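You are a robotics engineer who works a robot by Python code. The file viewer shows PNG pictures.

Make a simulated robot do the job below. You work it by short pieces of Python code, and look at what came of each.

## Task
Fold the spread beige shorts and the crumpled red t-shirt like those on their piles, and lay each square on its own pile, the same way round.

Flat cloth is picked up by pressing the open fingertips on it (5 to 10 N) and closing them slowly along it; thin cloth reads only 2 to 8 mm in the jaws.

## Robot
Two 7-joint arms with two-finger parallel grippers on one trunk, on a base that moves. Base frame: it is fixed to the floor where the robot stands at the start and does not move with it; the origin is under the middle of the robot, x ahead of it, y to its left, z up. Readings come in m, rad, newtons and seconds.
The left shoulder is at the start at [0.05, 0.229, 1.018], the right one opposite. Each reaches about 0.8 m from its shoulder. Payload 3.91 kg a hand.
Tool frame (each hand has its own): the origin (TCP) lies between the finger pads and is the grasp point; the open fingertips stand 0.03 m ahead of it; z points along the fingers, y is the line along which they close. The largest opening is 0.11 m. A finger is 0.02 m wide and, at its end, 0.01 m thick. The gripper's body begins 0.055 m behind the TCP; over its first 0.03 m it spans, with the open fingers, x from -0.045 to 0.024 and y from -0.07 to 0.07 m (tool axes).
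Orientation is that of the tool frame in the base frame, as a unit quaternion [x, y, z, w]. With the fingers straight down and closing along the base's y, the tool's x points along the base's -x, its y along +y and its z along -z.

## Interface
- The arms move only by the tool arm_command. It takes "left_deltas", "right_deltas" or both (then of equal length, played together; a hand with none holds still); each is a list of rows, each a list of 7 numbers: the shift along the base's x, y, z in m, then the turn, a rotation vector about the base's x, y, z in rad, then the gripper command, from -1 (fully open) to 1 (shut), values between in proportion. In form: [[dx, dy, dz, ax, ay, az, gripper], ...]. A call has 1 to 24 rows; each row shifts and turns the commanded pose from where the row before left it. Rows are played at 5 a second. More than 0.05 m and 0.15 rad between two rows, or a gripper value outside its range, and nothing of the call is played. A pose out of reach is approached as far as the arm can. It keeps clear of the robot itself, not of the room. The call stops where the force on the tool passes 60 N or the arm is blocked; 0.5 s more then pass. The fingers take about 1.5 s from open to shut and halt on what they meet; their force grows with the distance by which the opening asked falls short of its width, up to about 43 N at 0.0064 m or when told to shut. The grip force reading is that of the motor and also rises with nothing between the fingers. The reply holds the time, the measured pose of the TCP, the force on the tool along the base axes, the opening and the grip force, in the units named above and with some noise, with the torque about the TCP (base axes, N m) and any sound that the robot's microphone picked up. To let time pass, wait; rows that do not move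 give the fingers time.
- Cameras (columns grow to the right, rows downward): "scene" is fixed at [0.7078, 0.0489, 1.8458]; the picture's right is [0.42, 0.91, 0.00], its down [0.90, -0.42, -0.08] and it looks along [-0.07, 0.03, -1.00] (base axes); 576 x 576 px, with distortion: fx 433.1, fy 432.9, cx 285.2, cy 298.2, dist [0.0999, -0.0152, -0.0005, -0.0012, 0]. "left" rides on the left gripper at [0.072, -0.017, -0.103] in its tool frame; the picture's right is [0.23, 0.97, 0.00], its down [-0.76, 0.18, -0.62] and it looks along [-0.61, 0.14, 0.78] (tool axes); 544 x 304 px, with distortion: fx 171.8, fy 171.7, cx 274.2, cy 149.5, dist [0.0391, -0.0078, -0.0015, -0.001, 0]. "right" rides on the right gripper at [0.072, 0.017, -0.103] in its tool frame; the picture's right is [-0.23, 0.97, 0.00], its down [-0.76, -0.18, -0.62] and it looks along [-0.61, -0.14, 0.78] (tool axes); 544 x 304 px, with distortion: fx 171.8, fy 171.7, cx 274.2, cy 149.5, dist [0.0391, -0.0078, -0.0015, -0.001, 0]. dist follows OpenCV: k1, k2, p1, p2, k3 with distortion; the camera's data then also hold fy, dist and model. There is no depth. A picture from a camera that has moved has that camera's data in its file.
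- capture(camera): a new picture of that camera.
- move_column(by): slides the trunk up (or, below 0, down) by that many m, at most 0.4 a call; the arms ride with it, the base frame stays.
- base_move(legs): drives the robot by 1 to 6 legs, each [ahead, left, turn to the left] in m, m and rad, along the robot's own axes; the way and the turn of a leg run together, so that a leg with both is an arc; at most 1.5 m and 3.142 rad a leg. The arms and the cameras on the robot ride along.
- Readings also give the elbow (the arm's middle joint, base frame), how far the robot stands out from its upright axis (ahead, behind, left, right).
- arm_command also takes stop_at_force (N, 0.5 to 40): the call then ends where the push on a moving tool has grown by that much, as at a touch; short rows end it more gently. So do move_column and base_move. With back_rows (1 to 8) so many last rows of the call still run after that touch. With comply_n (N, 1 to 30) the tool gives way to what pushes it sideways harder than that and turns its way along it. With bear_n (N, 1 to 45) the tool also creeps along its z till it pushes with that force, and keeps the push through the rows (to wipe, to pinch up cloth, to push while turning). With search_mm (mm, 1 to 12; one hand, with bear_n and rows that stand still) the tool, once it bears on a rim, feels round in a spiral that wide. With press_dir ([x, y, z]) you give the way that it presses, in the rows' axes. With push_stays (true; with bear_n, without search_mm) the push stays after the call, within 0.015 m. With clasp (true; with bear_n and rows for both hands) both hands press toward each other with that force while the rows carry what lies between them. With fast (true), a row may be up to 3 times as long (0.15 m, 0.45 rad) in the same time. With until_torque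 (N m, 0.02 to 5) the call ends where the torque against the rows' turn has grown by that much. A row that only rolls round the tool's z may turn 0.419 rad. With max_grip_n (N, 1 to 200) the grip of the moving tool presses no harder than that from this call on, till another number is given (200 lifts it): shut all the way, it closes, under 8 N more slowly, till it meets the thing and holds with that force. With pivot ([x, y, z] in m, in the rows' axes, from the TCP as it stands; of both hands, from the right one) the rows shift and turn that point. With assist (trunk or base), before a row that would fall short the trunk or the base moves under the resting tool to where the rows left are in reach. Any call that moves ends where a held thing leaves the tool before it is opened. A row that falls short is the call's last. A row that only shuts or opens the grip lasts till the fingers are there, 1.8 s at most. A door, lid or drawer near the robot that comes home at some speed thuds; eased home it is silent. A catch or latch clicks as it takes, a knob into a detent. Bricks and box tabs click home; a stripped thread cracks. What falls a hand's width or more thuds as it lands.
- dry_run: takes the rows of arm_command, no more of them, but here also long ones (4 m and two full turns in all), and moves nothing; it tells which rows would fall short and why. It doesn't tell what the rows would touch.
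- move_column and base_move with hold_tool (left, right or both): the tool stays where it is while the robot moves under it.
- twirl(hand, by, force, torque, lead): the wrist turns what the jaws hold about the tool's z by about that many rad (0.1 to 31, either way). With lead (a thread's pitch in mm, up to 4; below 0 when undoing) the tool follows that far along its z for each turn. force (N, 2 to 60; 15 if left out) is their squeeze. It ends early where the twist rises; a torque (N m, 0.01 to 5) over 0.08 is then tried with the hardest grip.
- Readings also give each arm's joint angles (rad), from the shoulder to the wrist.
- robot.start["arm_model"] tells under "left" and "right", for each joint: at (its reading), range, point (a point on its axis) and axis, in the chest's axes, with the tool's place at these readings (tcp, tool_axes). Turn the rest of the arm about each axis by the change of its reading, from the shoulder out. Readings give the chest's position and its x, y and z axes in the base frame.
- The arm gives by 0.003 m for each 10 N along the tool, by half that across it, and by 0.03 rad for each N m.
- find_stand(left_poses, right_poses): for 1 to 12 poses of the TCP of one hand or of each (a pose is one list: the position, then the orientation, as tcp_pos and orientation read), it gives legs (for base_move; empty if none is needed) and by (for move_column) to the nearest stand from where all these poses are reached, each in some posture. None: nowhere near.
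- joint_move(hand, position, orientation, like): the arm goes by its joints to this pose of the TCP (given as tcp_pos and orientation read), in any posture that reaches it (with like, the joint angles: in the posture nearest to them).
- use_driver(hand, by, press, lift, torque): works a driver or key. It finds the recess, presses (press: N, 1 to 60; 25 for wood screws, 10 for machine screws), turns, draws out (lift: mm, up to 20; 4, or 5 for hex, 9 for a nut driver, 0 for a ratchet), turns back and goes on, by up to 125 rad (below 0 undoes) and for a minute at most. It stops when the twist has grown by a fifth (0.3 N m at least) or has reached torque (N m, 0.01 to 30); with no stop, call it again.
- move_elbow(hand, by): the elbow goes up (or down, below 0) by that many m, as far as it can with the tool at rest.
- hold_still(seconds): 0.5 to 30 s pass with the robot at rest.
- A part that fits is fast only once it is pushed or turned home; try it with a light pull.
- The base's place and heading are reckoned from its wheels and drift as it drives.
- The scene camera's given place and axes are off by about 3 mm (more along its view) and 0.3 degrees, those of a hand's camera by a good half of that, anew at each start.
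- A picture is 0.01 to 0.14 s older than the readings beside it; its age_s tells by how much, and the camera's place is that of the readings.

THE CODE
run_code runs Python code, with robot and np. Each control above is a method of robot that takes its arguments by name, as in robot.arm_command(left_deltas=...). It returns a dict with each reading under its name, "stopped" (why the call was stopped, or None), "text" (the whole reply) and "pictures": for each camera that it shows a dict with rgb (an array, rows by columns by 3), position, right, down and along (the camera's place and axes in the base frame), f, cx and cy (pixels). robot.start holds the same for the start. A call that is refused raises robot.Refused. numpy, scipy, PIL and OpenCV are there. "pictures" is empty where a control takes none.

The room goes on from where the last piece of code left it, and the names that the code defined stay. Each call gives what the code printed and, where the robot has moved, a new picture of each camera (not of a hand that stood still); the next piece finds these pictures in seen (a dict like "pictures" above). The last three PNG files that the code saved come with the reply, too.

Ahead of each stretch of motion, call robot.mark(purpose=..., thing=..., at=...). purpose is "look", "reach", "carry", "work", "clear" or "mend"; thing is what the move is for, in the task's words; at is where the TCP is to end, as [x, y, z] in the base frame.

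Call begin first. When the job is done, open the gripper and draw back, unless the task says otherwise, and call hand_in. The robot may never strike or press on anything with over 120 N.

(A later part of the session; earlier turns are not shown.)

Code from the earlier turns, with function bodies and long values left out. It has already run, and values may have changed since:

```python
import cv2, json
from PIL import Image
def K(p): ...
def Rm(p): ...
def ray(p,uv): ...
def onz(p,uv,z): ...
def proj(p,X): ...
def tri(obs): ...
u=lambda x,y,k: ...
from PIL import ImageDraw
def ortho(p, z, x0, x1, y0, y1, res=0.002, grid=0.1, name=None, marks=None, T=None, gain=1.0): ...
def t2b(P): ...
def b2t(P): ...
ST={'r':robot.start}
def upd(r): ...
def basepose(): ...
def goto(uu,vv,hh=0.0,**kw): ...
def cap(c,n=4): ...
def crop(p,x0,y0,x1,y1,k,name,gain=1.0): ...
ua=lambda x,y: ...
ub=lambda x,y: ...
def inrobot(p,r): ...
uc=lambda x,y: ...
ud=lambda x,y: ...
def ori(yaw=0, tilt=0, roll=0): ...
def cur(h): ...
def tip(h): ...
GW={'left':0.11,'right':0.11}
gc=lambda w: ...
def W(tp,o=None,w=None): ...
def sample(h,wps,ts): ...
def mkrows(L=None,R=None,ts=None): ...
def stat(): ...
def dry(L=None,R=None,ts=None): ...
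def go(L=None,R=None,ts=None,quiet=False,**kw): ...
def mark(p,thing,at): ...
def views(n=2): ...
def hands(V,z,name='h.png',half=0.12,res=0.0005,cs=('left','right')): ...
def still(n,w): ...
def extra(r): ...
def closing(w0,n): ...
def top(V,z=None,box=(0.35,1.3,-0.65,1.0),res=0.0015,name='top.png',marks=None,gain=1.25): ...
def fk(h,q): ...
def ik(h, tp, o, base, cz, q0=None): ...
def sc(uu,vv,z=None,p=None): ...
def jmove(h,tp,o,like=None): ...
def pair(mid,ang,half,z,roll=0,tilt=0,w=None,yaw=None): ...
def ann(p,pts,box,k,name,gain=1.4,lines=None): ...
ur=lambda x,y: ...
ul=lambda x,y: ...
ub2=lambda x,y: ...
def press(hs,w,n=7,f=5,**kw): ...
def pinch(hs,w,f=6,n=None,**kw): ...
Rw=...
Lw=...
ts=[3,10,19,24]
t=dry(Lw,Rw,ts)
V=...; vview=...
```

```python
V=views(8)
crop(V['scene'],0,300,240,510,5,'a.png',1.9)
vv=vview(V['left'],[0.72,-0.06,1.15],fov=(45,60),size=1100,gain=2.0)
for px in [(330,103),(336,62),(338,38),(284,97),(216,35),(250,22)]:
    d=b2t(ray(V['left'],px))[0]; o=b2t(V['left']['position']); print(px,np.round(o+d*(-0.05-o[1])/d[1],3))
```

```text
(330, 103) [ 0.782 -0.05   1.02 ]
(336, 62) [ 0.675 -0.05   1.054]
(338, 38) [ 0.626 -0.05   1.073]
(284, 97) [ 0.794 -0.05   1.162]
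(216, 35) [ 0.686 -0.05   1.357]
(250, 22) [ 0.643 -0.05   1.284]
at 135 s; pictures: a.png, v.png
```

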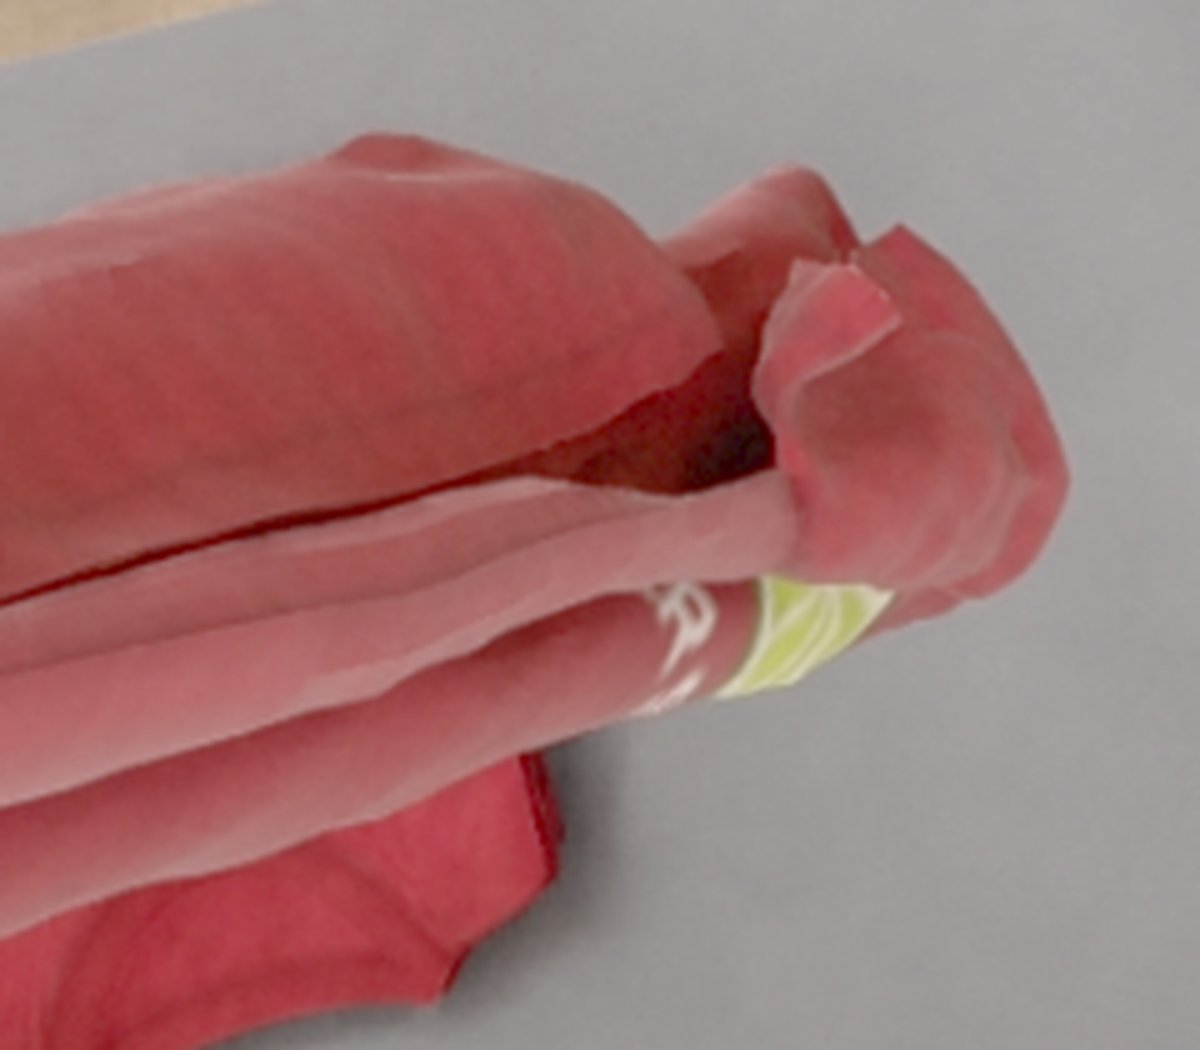

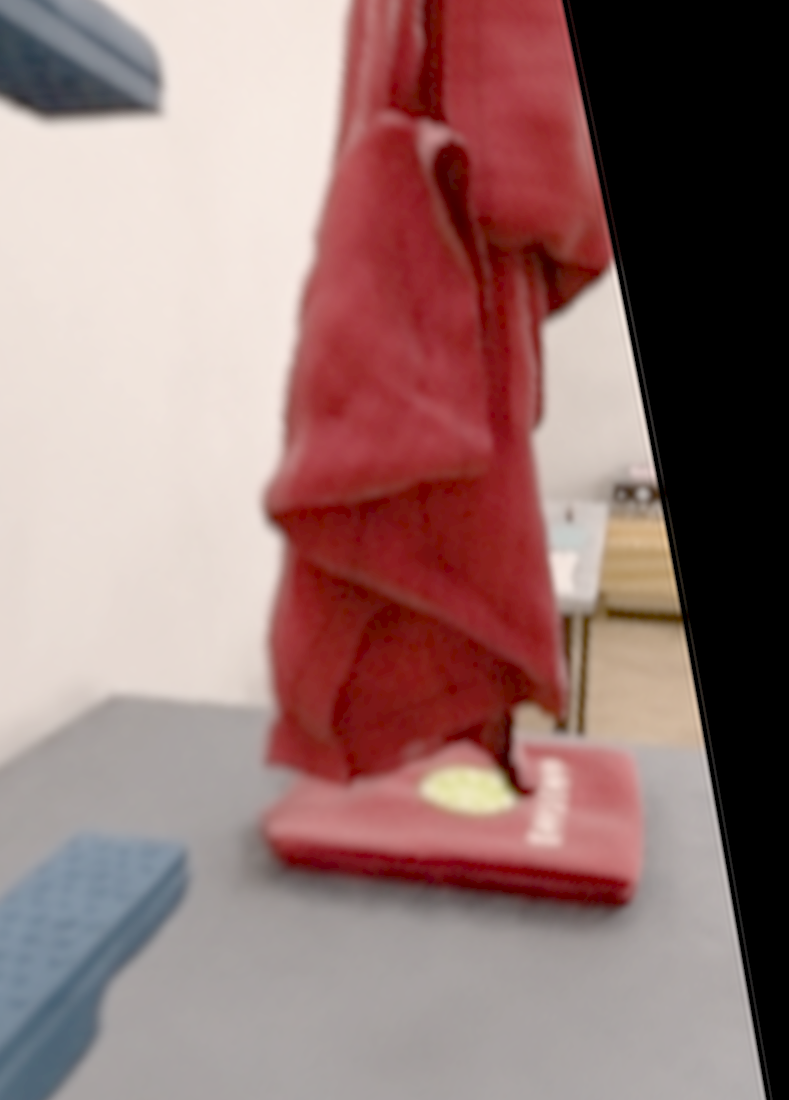

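```python
mark("work","red t-shirt",[0.75,-0.05,0.85])
Rw=[W([0.69,-0.02,1.60],ori(20,68)),W([0.70,0.18,1.55],ori(60,66)),W([0.71,0.40,1.53],ori(88,65))]
Lw=[W([0.60,0.45,1.18],ori(0,0,-60)),W([0.53,0.60,1.10],ori(0,0,-20),0.07),W([0.50,0.66,1.06],ori(0,0,0),0.06)]
ts=[6,14,22]
t=dry(Lw,Rw,ts)
if 'every row' in t:
    r=go(Lw,Rw,ts,quiet=True); r=goto(0.28,0.36); extra(r); stat()
    Rw=[W([0.755,0.56,1.47],ori(90,62)),W([0.755,0.42,1.33],ori(90,55)),W([0.755,0.15,1.07],ori(90,40)),W([0.755,-0.08,0.86],ori(90,25))]
    ts=[3,8,17,24]; t=dry(None,Rw,ts)
```

```text
left_deltas 22 max step 0.03 0.087
right_deltas 22 max step 0.029 0.087
right hand would fall short: row 17, 18, 19, 20, 21, 22 (row 17: joint 7 at its end (1 is at the shoulder); short by 0.025 m and 0.052 rad; another posture of the arm reaches the last pose; with assist the robot looks for a place from which the rows are in reach)
at 135 s; pictures: scene
```

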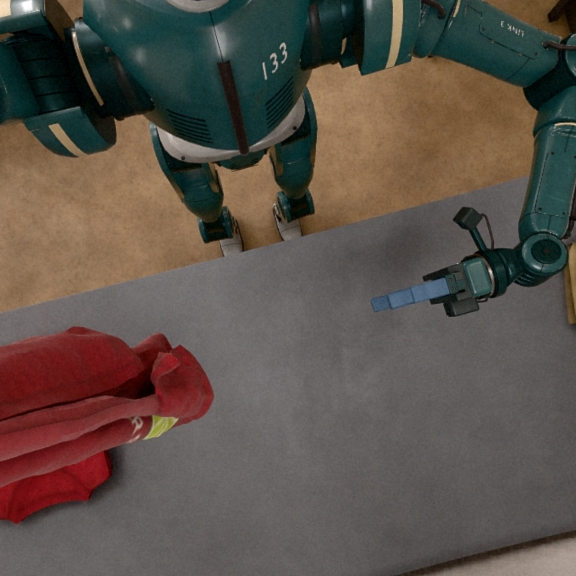

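```python
for yaw in(60,75,90):
  for tl in (50,70,90):
    qq=ST['r']['right_joint angles']; out=[]
    for tp,bs,t2 in [([0.70,0.18,1.55],[0.236,0.187,0],tl),([0.755,0.50,1.50],[0.28,0.36,0],tl),([0.755,0.30,1.22],[0.28,0.36,0],tl-10),([0.755,-0.08,0.86],[0.28,0.36,0],30)]:
        s_=ik('right',tp,ori(yaw,t2),bs,1.278,qq); qq=s_[0]; out.append((s_[0][6],s_[0][4],s_[1]))
    print(yaw,tl,[tuple(map(float,o)) for o in out])
```

```text
60 50 [(-2.98, -1.57, 0.0045), (-2.95, -1.7, 0.0), (-2.98, -1.57, 0.0009), (-2.25, -2.84, 0.0241)]
60 70 [(-2.98, -1.2, 0.0), (-2.73, -1.45, 0.0), (-2.98, -1.57, 0.0017), (-2.25, -2.84, 0.0241)]
60 90 [(-2.81, -1.41, 0.0), (-2.34, -2.08, 0.0), (-2.52, -2.18, 0.0), (-2.25, -2.84, 0.0241)]
75 50 [(-2.98, -1.57, 0.0267), (-2.98, -1.57, 0.019), (-2.98, -1.57, 0.0234), (-2.18, -2.84, 0.0292)]
75 70 [(-2.98, -1.57, 0.0156), (-2.98, -1.57, 0.008), (-2.98, -1.57, 0.0223), (-2.18, -2.84, 0.0292)]
75 90 [(-2.98, -1.57, 0.0102), (-2.98, -1.57, 0.0024), (-2.2, -2.42, 0.0), (-2.18, -2.84, 0.0292)]
90 50 [(-2.98, -1.57, 0.0503), (-2.98, -1.57, 0.0411), (-2.98, -1.57, 0.0465), (-2.39, -2.84, 0.0188)]
90 70 [(-2.98, -1.57, 0.0364), (-2.98, -1.57, 0.0285), (-1.72, -2.84, 0.0005), (-2.39, -2.84, 0.0188)]
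90 90 [(-2.98, -1.57, 0.0279), (-2.98, -1.57, 0.0211), (-1.97, -2.71, 0.0), (-2.39, -2.84, 0.0188)]
at 135 s; pictures: none, as the robot has not moved
```

```python
Rw=[W([0.72,0.02,1.62],ori(15,72)),W([0.82,0.20,1.55],ori(40,75)),W([0.875,0.31,1.50],ori(48,75))]
Lw=[W([0.62,0.44,1.19],ori(0,0,-60)),W([0.57,0.56,1.12],ori(0,0,-22),0.07),W([0.56,0.62,1.08],ori(0,0,0),0.06)]
ts=[5,13,18]
t=dry(Lw,Rw,ts)
if 'every row' in t:
    r=go(Lw,Rw,ts)
    Rw=[W([0.855,0.285,1.445],ori(48,73)),W([0.755,0.165,1.27],ori(46,65)),W([0.62,0.0,1.03],ori(40,50)),W([0.52,-0.12,0.87],ori(30,35))]
    ts=[2,8,17,24]; t=dry(None,Rw,ts)
```

```text
left_deltas 18 max step 0.033 0.098
right_deltas 18 max step 0.028 0.055
every row is in reach
left tip [0.5591 0.6206 1.0807] yaw/tilt/roll [-0.2 -0.1  0.2] w 0.0589 gf 0.1 F [0.0, 0.1, -0.2] q [0.689, 1.733, -0.691, 2.089, 1.679, -1.515, 0.407] elb [0.28 0.72 1.32]
right tip [0.8741 0.3107 1.5008] yaw/tilt/roll [47.9 75.1  0.2] w 0.0043 gf 39.3 F [0.3, -0.1, -1.3] q [2.03, 0.098, -1.353, 0.953, -1.503, 0.737, -2.971] elb [ 0.56 -0.06  1.42]
base [0.236 0.187 0.   ] chest z 1.2774 t 139.3 stopped None
right_deltas 24 max step 0.04 0.045
right hand would fall short: row 22, 23, 24 (row 22: joint 3, 5 at its end (1 is at the shoulder); short by 0.011 m and 0.017 rad; another posture of the arm reaches the last pose; with assist the robot looks for a place from which the rows are in reach)
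at 139 s; pictures: scene, right, left
```

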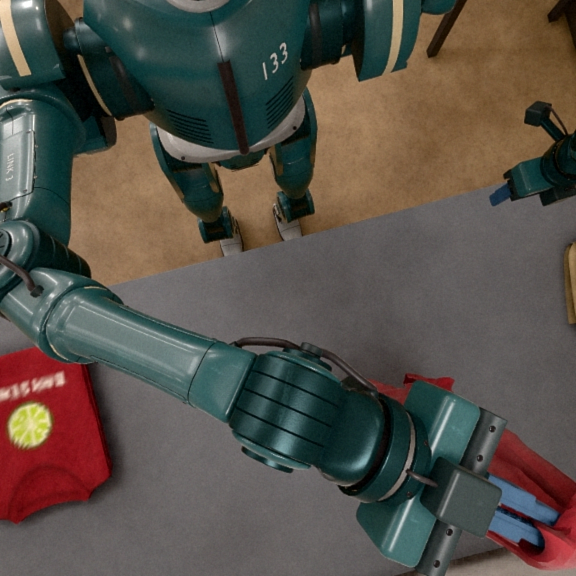

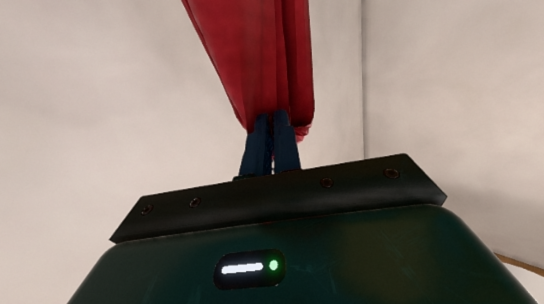

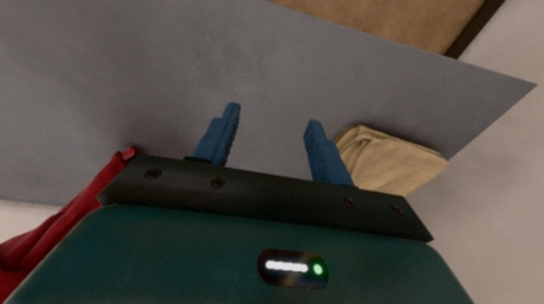

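```python
Rw=[W([0.855,0.285,1.445],ori(48,73)),W([0.755,0.165,1.27],ori(45,60)),W([0.62,0.0,1.03],ori(35,35)),W([0.52,-0.12,0.87],ori(25,8))]
ts=[2,8,17,24]; t=dry(None,Rw,ts)
if 'every row' in t:
    r=go(None,Rw,ts); V=views(6); top(V,box=(0.4,1.2,-0.3,0.65),res=0.0008,gain=1.8)
```

```text
right_deltas 24 max step 0.04 0.072
every row is in reach
left tip [0.5593 0.6205 1.0809] yaw/tilt/roll [-0.2 -0.   0.2] w 0.0589 gf 0.1 F [-0.2, -0.2, 0.0] q [0.689, 1.733, -0.693, 2.089, 1.679, -1.513, 0.405] elb [0.28 0.72 1.32]
right tip [ 0.5198 -0.1208  0.8701] yaw/tilt/roll [24.8  8.2 -0. ] w 0.0043 gf 39.2 F [0.2, -0.2, -0.2] q [1.396, 1.388, -2.192, 2.279, -2.286, 0.911, -2.436] elb [ 0.36 -0.35  1.25]
base [0.236 0.187 0.   ] chest z 1.2777 t 147.7 stopped None
at 149 s; pictures: scene, right, top.png
```

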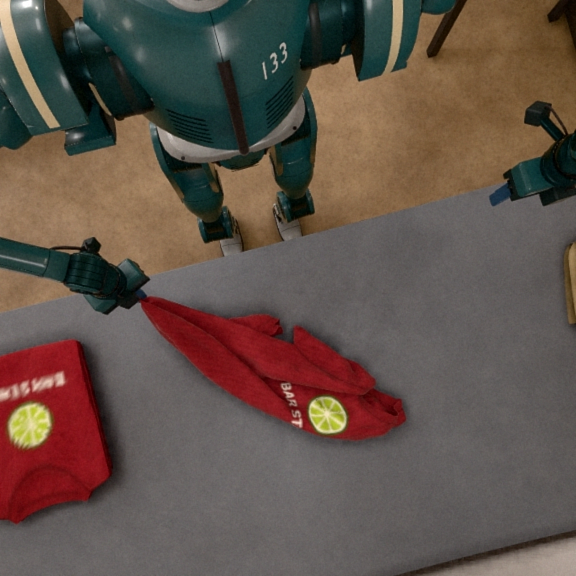

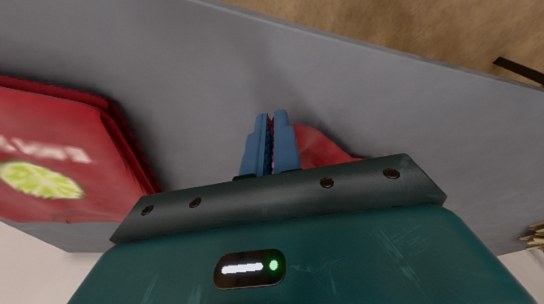

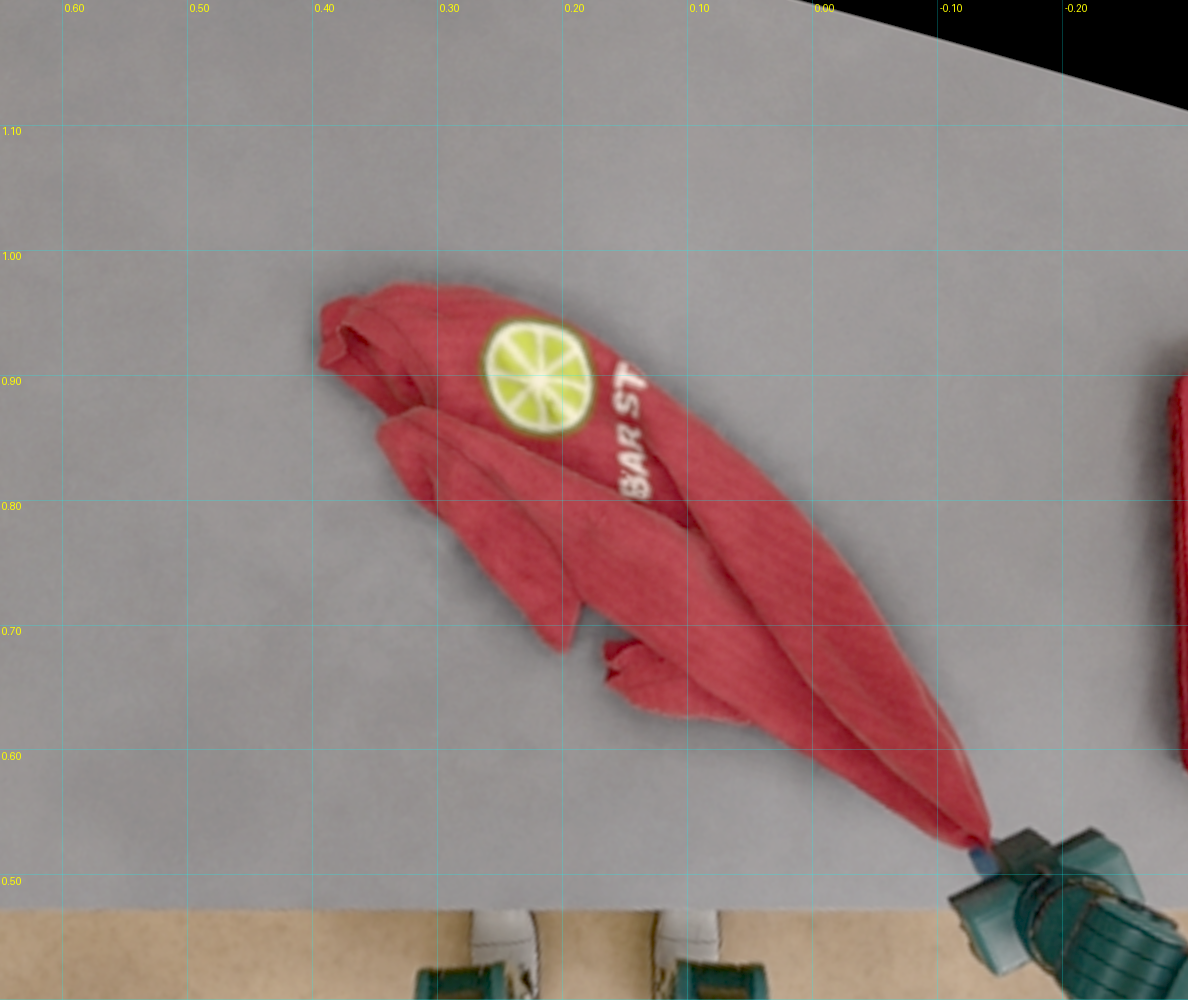

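```python
S3=cap('scene',16)
def enh(p,z,box,res,name,grid=0.05,lo=60,hi=175,marks=None):
    I=np.array(ortho(p,z,*box,res=res,T=t2b,grid=None)).astype(float)
    g=I[...,0]*0.6+I[...,1]*0.25+I[...,2]*0.15
    red=(I[...,0]>1.6*I[...,1]); 
    lo,hi=np.percentile(g[red],[0.5,99.8]) if red.sum()>100 else (lo,hi)
    g=g+1.2*(g-cv2.GaussianBlur(g,(0,0),0.006/res))
    G=np.clip((g-lo)/(hi-lo)*235+10,0,255)
    O=np.stack([G,G*0.85,G*0.8],-1); m=cv2.GaussianBlur(red.astype(np.float32),(0,0),1.5)[...,None]
    O=O*m+(1-m)*I*np.array([0.7,0.9,1.2])
    Im=Image.fromarray(np.clip(O,0,255).astype(np.uint8)); d=ImageDraw.Draw(Im,'RGBA'); x0,x1,y0,y1=box
    for x in np.arange(np.ceil(x0/grid)*grid,x1,grid):
        r_=(x1-x)/res; d.line([(0,r_),(Im.width,r_)],fill=(0,255,255,35)); d.text((2,r_),'%.2f'%x,fill=(255,255,0,255))
    for y in np.arange(np.ceil(y0/grid)*grid,y1,grid):
        c=(y1-y)/res; d.line([(c,0),(c,Im.height)],fill=(0,255,255,35)); d.text((c+2,2),'%.2f'%y,fill=(255,255,0,255))
    for m_ in (marks if marks is not None else []):
        r_=(x1-m_[0])/res;c=(y1-m_[1])/res; d.ellipse([c-4,r_-4,c+4,r_+4],outline=(0,255,0,255),width=2)
    Im.save(name); return Im
enh(S3,0.82,(0.6,1.02,0.03,0.45),0.00037,'a.png')
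```

```text
at 149 s; pictures: a.png
```

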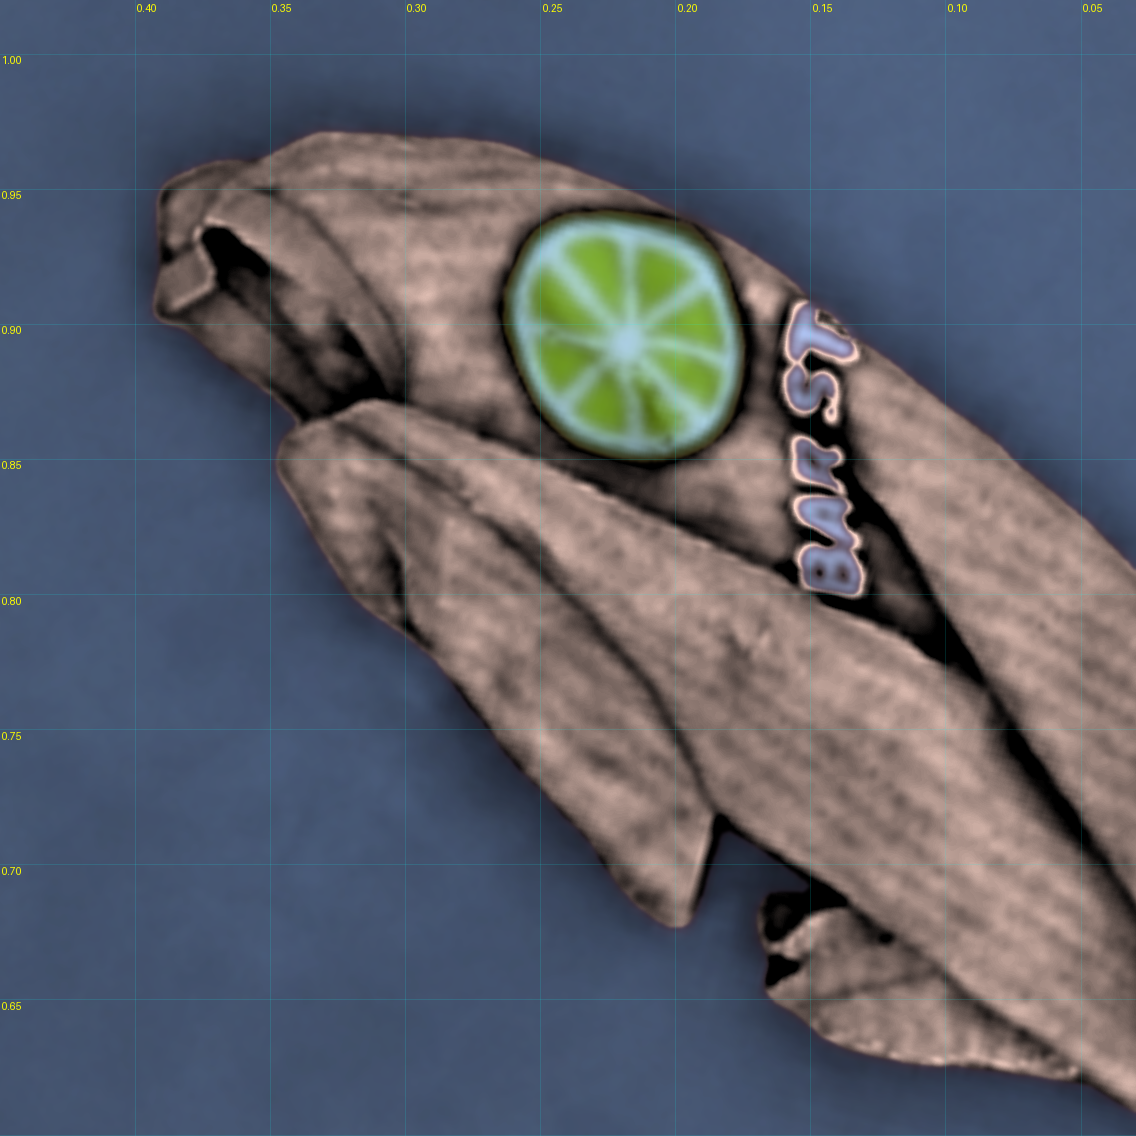

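```python
mark("reach","red t-shirt",[0.845,0.33,0.81])
Lw=[W([0.70,0.45,1.0],ori(0,18),0.06),W([0.815,0.335,0.885],ori(0,28),0.06)]
ts=[7,14]; t=dry(Lw,None,ts)
if 'every row' in t:
    r=go(Lw,None,ts); V=views(6); crop(V['left'],130,0,400,190,5,'a.png',1.8)
    enh(V['left'],0.825,(0.72,1.02,0.18,0.48),0.00035,'b.png')
```

```text
left_deltas 14 max step 0.036 0.045
every row is in reach
left tip [0.8146 0.3346 0.8843] yaw/tilt/roll [ 0.2 27.7 -0. ] w 0.0589 gf 0.0 F [-0.3, -0.3, -0.6] q [0.789, 0.487, -1.051, 1.494, 0.531, -1.265, 0.871] elb [0.5  0.54 1.09]
right tip [ 0.5203 -0.12    0.871 ] yaw/tilt/roll [25.1  8.3  0.1] w 0.0043 gf 39.1 F [0.3, 0.1, 0.0] q [1.398, 1.386, -2.192, 2.279, -2.283, 0.911, -2.438] elb [ 0.36 -0.35  1.25]
base [0.236 0.187 0.   ] chest z 1.2779 t 152.1 stopped None
at 154 s; pictures: scene, left, a.png, b.png
```

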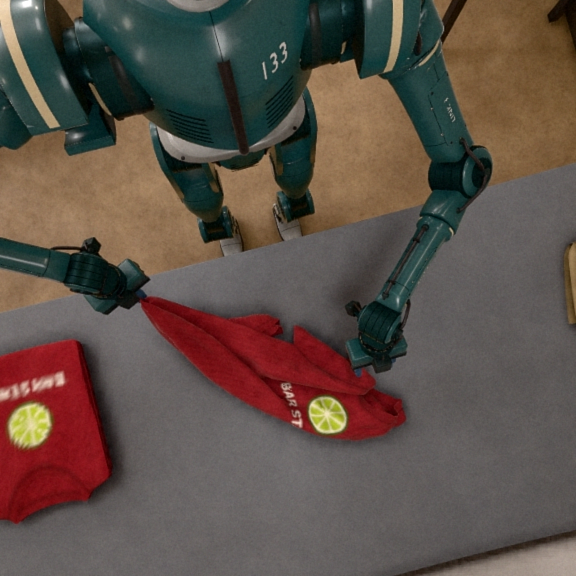

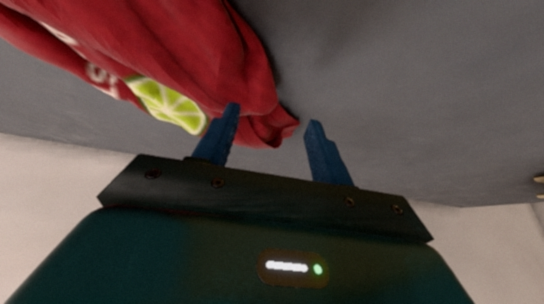

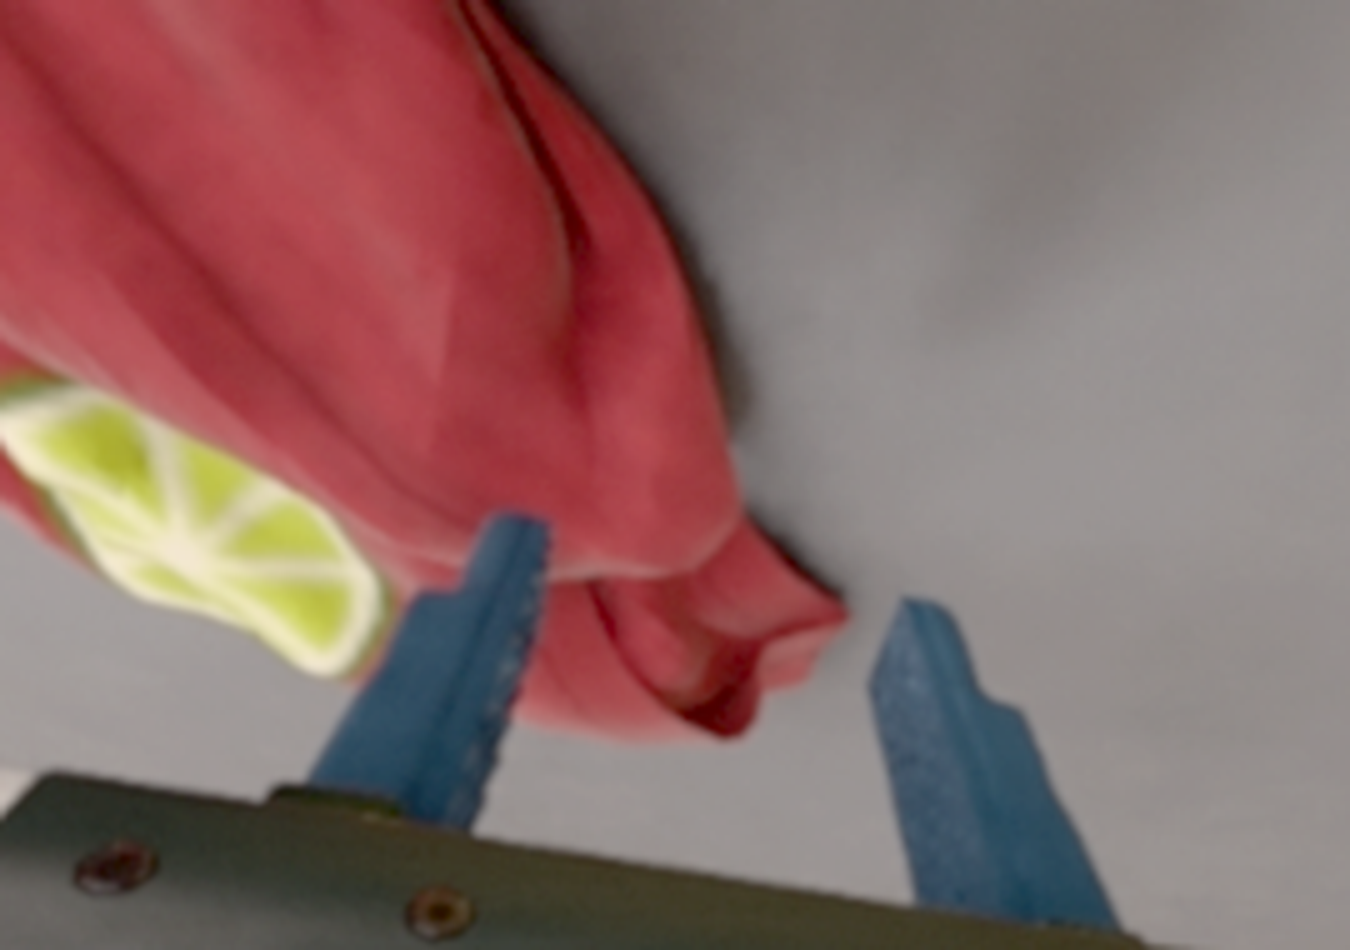

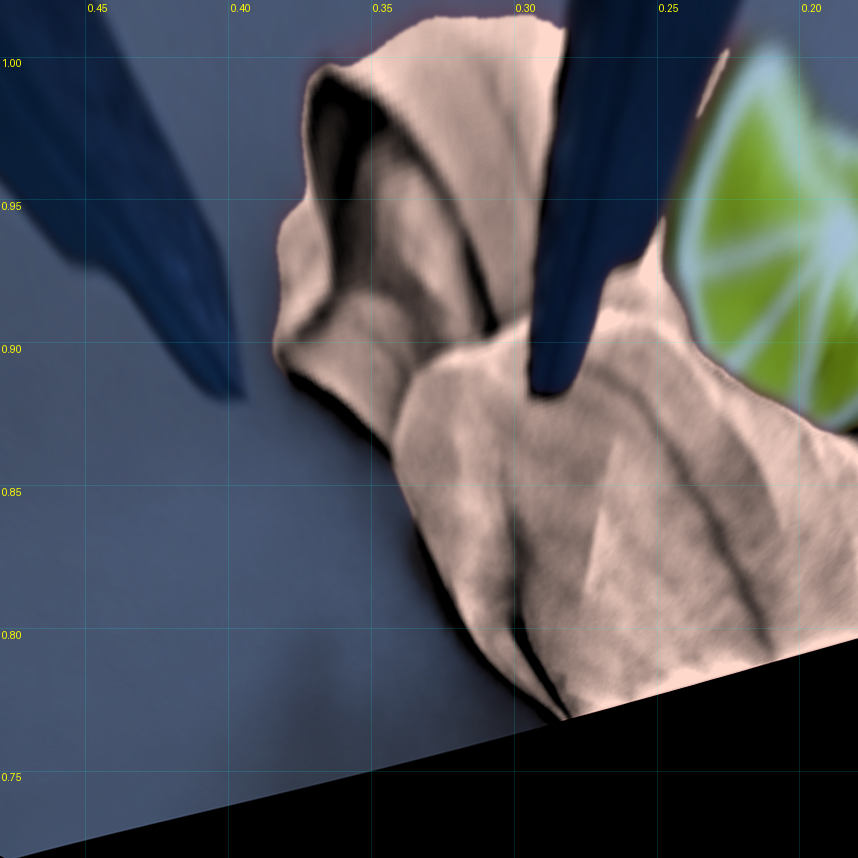

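```python
Lw=[W([0.85,0.318,0.826],ori(0,24),0.06)]
t=dry(Lw,None,[5])
if 'every row' in t:
    r=go(Lw,None,[5],quiet=True); A=cap('left',2)
    r=upd(robot.arm_command(left_deltas=[[0,0,0,0,0,0,gc(0.03)],[0,0,0,0,0,0,1],[0,0,0,0,0,0,1]])); GW['left']=0; extra(r); stat()
    crop(A,130,0,400,190,3,'a.png',1.8)
```

```text
left_deltas 5 max step 0.014 0.013
every row is in reach
left tip [0.8496 0.3185 0.8256] yaw/tilt/roll [-0.1 24.2 -0.3] w 0.0034 gf 15.9 F [-0.3, -0.5, -0.1] q [0.826, 0.302, -1.065, 1.094, 0.565, -1.105, 0.738] elb [0.52 0.49 1.08]
right tip [ 0.5204 -0.1201  0.8709] yaw/tilt/roll [25.1  8.3  0.1] w 0.0043 gf 38.9 F [0.2, 0.0, 0.1] q [1.398, 1.386, -2.192, 2.279, -2.283, 0.911, -2.438] elb [ 0.36 -0.35  1.25]
base [0.236 0.187 0.   ] chest z 1.2779 t 165.4 stopped None
at 166 s; pictures: scene, left, a.png
```

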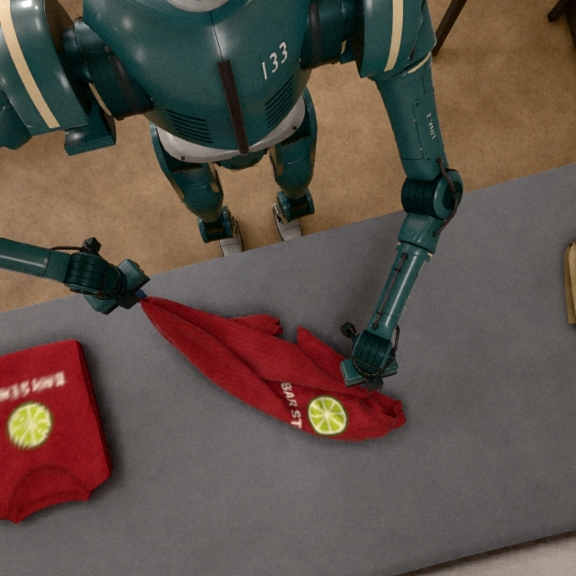

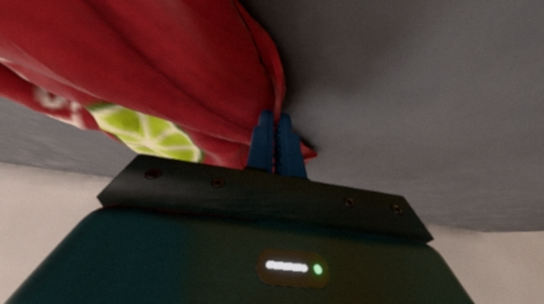

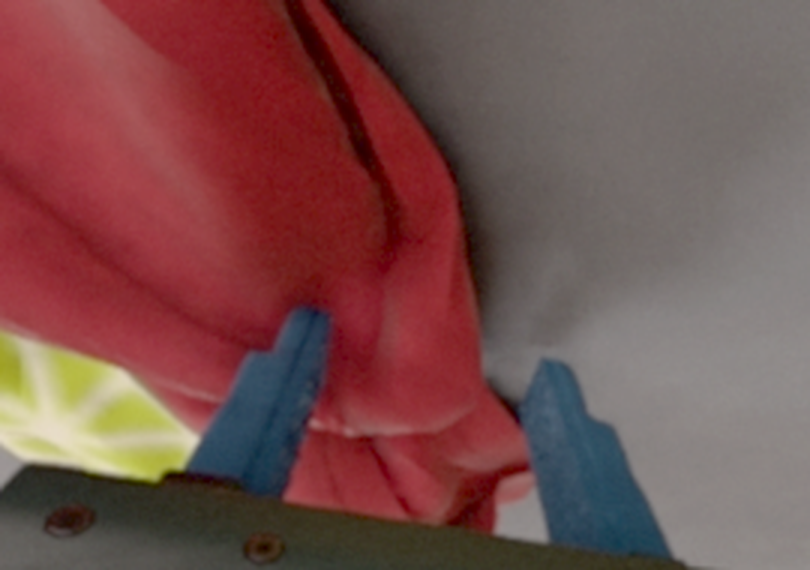

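```python
mark("work","red t-shirt",[0.74,0.44,1.33])
Lw=[W([0.84,0.33,0.92],ori(0,24)),W([0.79,0.39,1.15],ori(0,30)),W([0.76,0.44,1.34],ori(0,38))]
Rw=[W([0.54,-0.11,0.88],ori(22,8)),W([0.62,-0.07,0.93],ori(12,8)),W([0.70,-0.03,1.0],ori(0,8))]
ts=[4,11,17]; t=dry(Lw,Rw,ts)
if 'every row' in t:
    r=go(Lw,Rw,ts); V=views(6); crop(V['scene'],120,230,576,520,3,'a.png',1.8)
```

```text
left_deltas 17 max step 0.037 0.023
right_deltas 17 max step 0.021 0.035
every row is in reach
left tip [0.7603 0.4399 1.3394] yaw/tilt/roll [-0.3 37.7  0.3] w 0.0034 gf 16.0 F [-0.6, -0.9, -2.5] q [1.773, 0.869, -1.026, 1.791, 1.323, -1.81, 0.806] elb [0.5  0.64 1.33]
right tip [ 0.7001 -0.0302  1.0004] yaw/tilt/roll [-0.   8.  -0.1] w 0.0043 gf 39.0 F [0.3, 0.4, 0.6] q [1.637, 0.874, -1.843, 1.908, -1.73, 1.279, -2.079] elb [ 0.5  -0.27  1.29]
base [0.236 0.187 0.   ] chest z 1.2765 t 169.5 stopped None
at 171 s; pictures: scene, right, left, a.png
```

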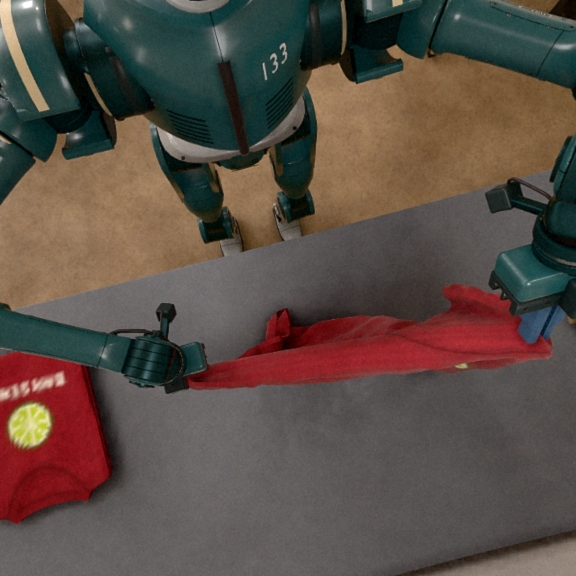

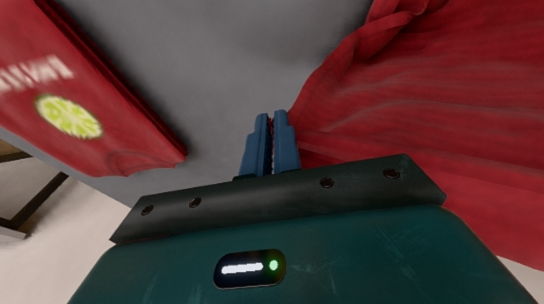

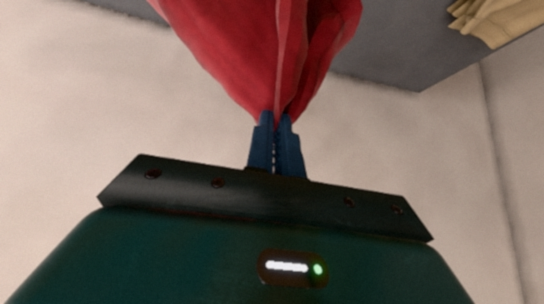

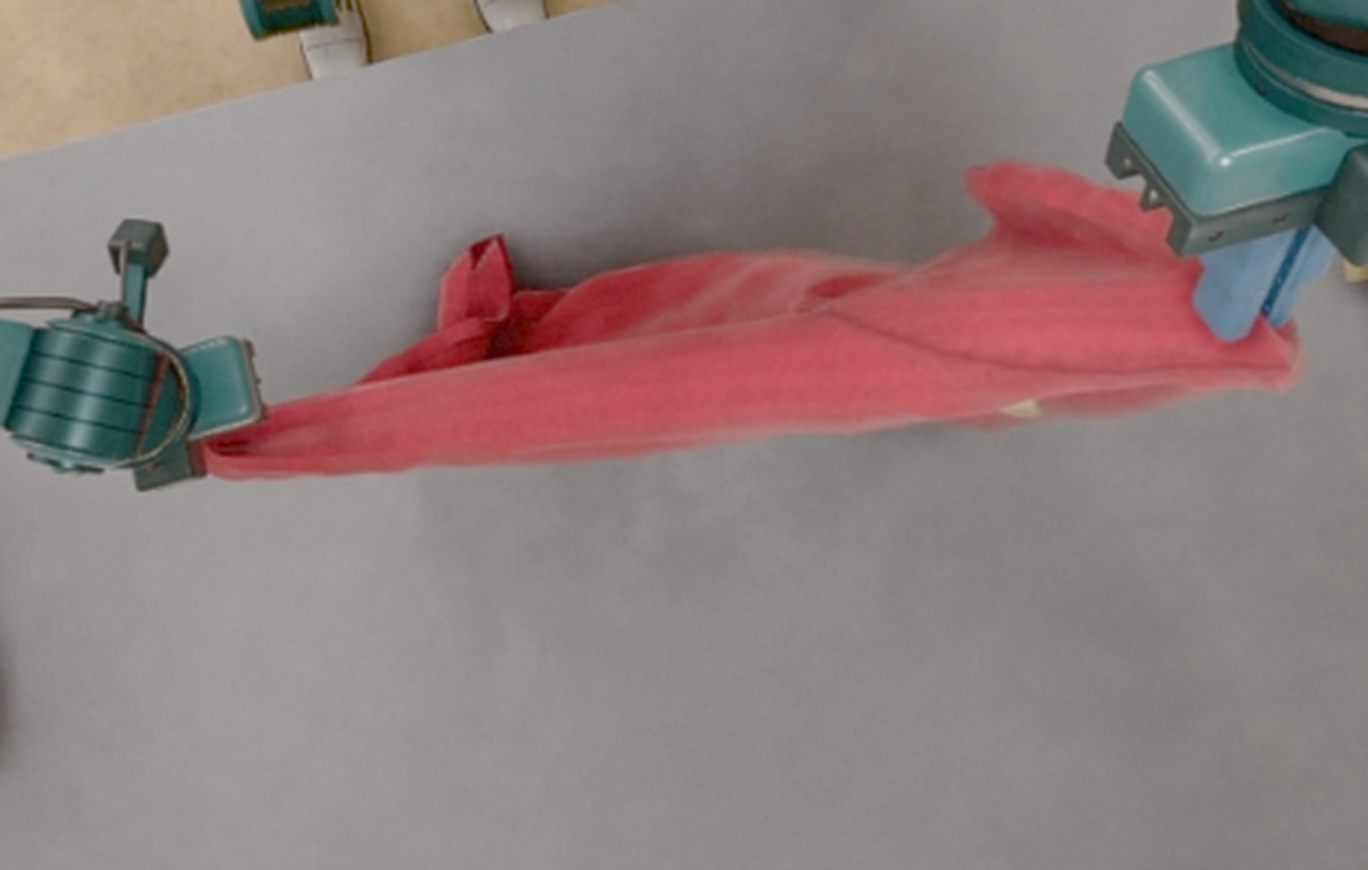

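```python
mark("work","red t-shirt",[1.0,0.51,1.48])
Lw=[W([0.78,0.49,1.42],ori(0,48)),W([0.87,0.515,1.50],ori(0,65)),W([0.99,0.515,1.50],ori(0,78))]
Rw=[W([0.74,-0.05,1.22],ori(8,35)),W([0.86,-0.06,1.46],ori(15,65)),W([0.99,-0.06,1.50],ori(20,78))]
ts=[7,15,21]; t=dry(Lw,Rw,ts)
if 'every row' in t:
    r=go(Lw,Rw,ts); V=views(6); vv=vview(V['scene'],[1.0,0.22,1.15],fov=(90,60),size=800,gain=1.9,up=(1,0,0))
```

```text
left_deltas 21 max step 0.023 0.038
right_deltas 21 max step 0.037 0.07
right hand would fall short: row 20, 21 (row 20: joint 7 at its end (1 is at the shoulder); short by 0.006 m and 0.017 rad; another posture of the arm reaches the last pose; with assist the robot looks for a place from which the rows are in reach)
at 171 s; pictures: scene
```

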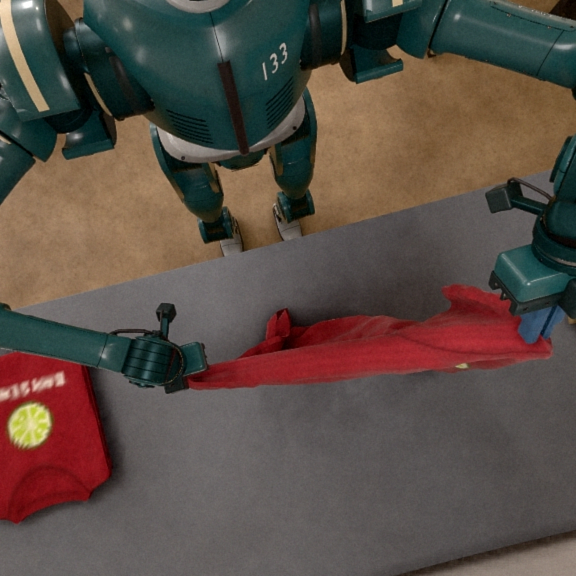

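```python
Rw=[W([0.74,-0.05,1.22],ori(0,35)),W([0.86,-0.06,1.46],ori(0,65)),W([0.99,-0.06,1.50],ori(0,80))]
t=dry(Lw,Rw,ts)
if 'every row' in t:
    r=go(Lw,Rw,ts); V=views(6); vv=vview(V['scene'],[1.0,0.22,1.15],fov=(90,60),size=800,gain=1.9,up=(1,0,0))
```

```text
left_deltas 21 max step 0.023 0.038
right_deltas 21 max step 0.037 0.067
every row is in reach
left tip [0.9907 0.516  1.5004] yaw/tilt/roll [ 1.6 78.5 -1.4] w 0.0034 gf 15.6 F [-0.5, -1.4, -2.5] q [1.819, 0.572, -0.974, 0.925, 0.89, -0.949, 0.295] elb [0.55 0.57 1.36]
right tip [ 0.9896 -0.0597  1.4985] yaw/tilt/roll [ 0.5 80.1 -0.3] w 0.0043 gf 38.8 F [0.5, 1.0, -0.7] q [2.033, 0.541, -1.513, 1.044, -2.15, 0.826, -2.435] elb [ 0.54 -0.19  1.4 ]
base [0.236 0.187 0.   ] chest z 1.2782 t 176.7 stopped None
at 179 s; pictures: scene, right, left, v.png
```

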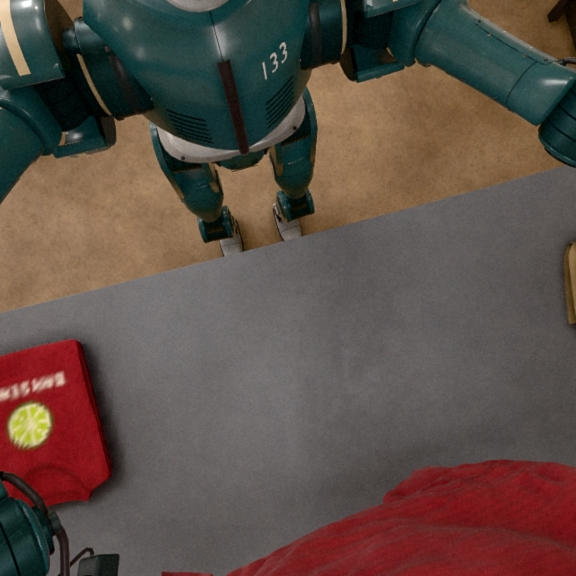

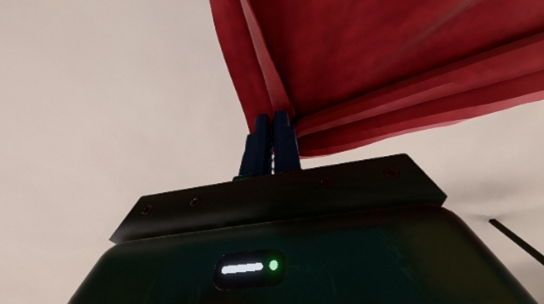

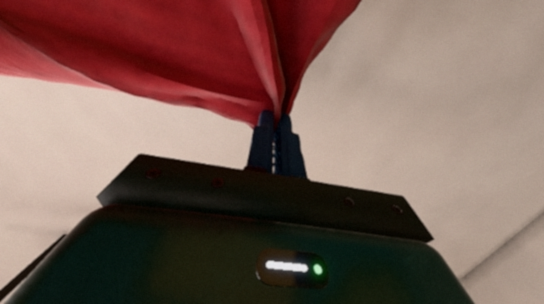

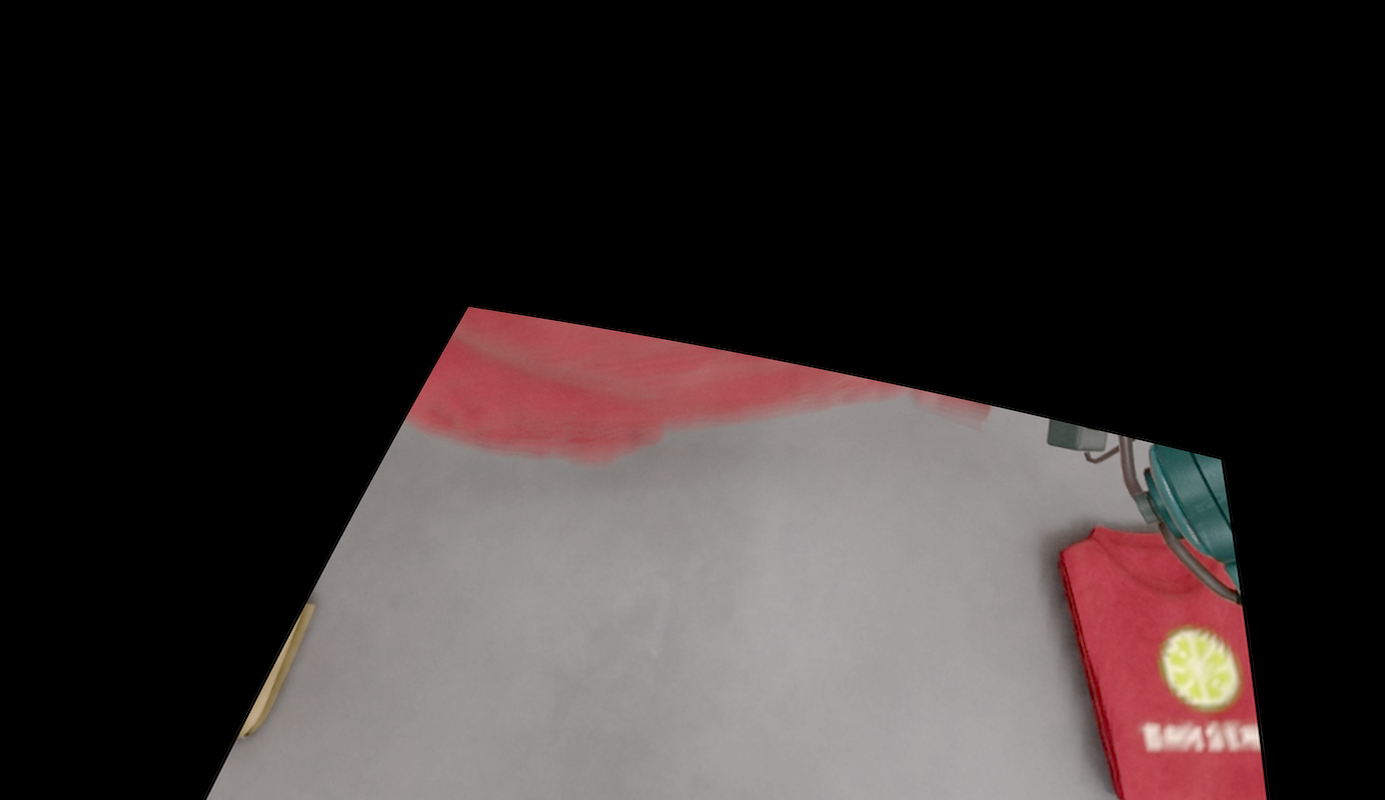

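```python
def shake(vec,n=2,hs=('left','right')):
    d=t2b(vec); rows=[]
    for i in range(n): rows+=[[*map(float,d),0,0,0,1],[0,0,0,0,0,0,1],[*map(float,-d),0,0,0,1],[0,0,0,0,0,0,1]]
    r=upd(robot.arm_command(**{h+'_deltas':rows for h in hs},fast=True)); extra(r); return r
mark("work","red t-shirt",[0.52,0.515,0.86])
r=shake([-0.10,0,-0.04],2)
r=upd(robot.hold_still(seconds=1.0))
Lw=[W([0.995,0.515,1.41],ori(0,75)),W([0.92,0.515,1.29],ori(0,65)),W([0.70,0.515,1.04],ori(0,35)),W([0.53,0.515,0.87],ori(0,5))]
Rw=[W([0.995,-0.06,1.41],ori(0,77)),W([0.92,-0.06,1.29],ori(0,65)),W([0.70,-0.06,1.04],ori(5,35)),W([0.52,-0.06,0.87],ori(20,3))]
ts=[3,8,17,24]; t=dry(Lw,Rw,ts)
if 'every row' in t:
    r=go(Lw,Rw,ts); V=views(8); top(V,box=(0.4,1.25,-0.3,0.8),res=0.0009,gain=1.8)
```

```text
left_deltas 24 max step 0.037 0.075
right_deltas 24 max step 0.037 0.088
every row is in reach
left tip [0.531  0.5147 0.8693] yaw/tilt/roll [-0.1  5.1  0.1] w 0.0034 gf 15.8 F [-0.3, -0.5, -0.1] q [0.707, 1.412, -1.398, 2.213, 0.937, -1.073, 0.953] elb [0.34 0.72 1.23]
right tip [ 0.5208 -0.0598  0.8699] yaw/tilt/roll [19.7  3.2  0.2] w 0.0043 gf 39.3 F [0.1, 0.4, 0.0] q [1.349, 1.122, -2.115, 2.285, -2.234, 1.075, -2.122] elb [ 0.43 -0.32  1.23]
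base [0.236 0.187 0.   ] chest z 1.2773 t 189.8 stopped None
at 192 s; pictures: scene, right, left, top.png
```

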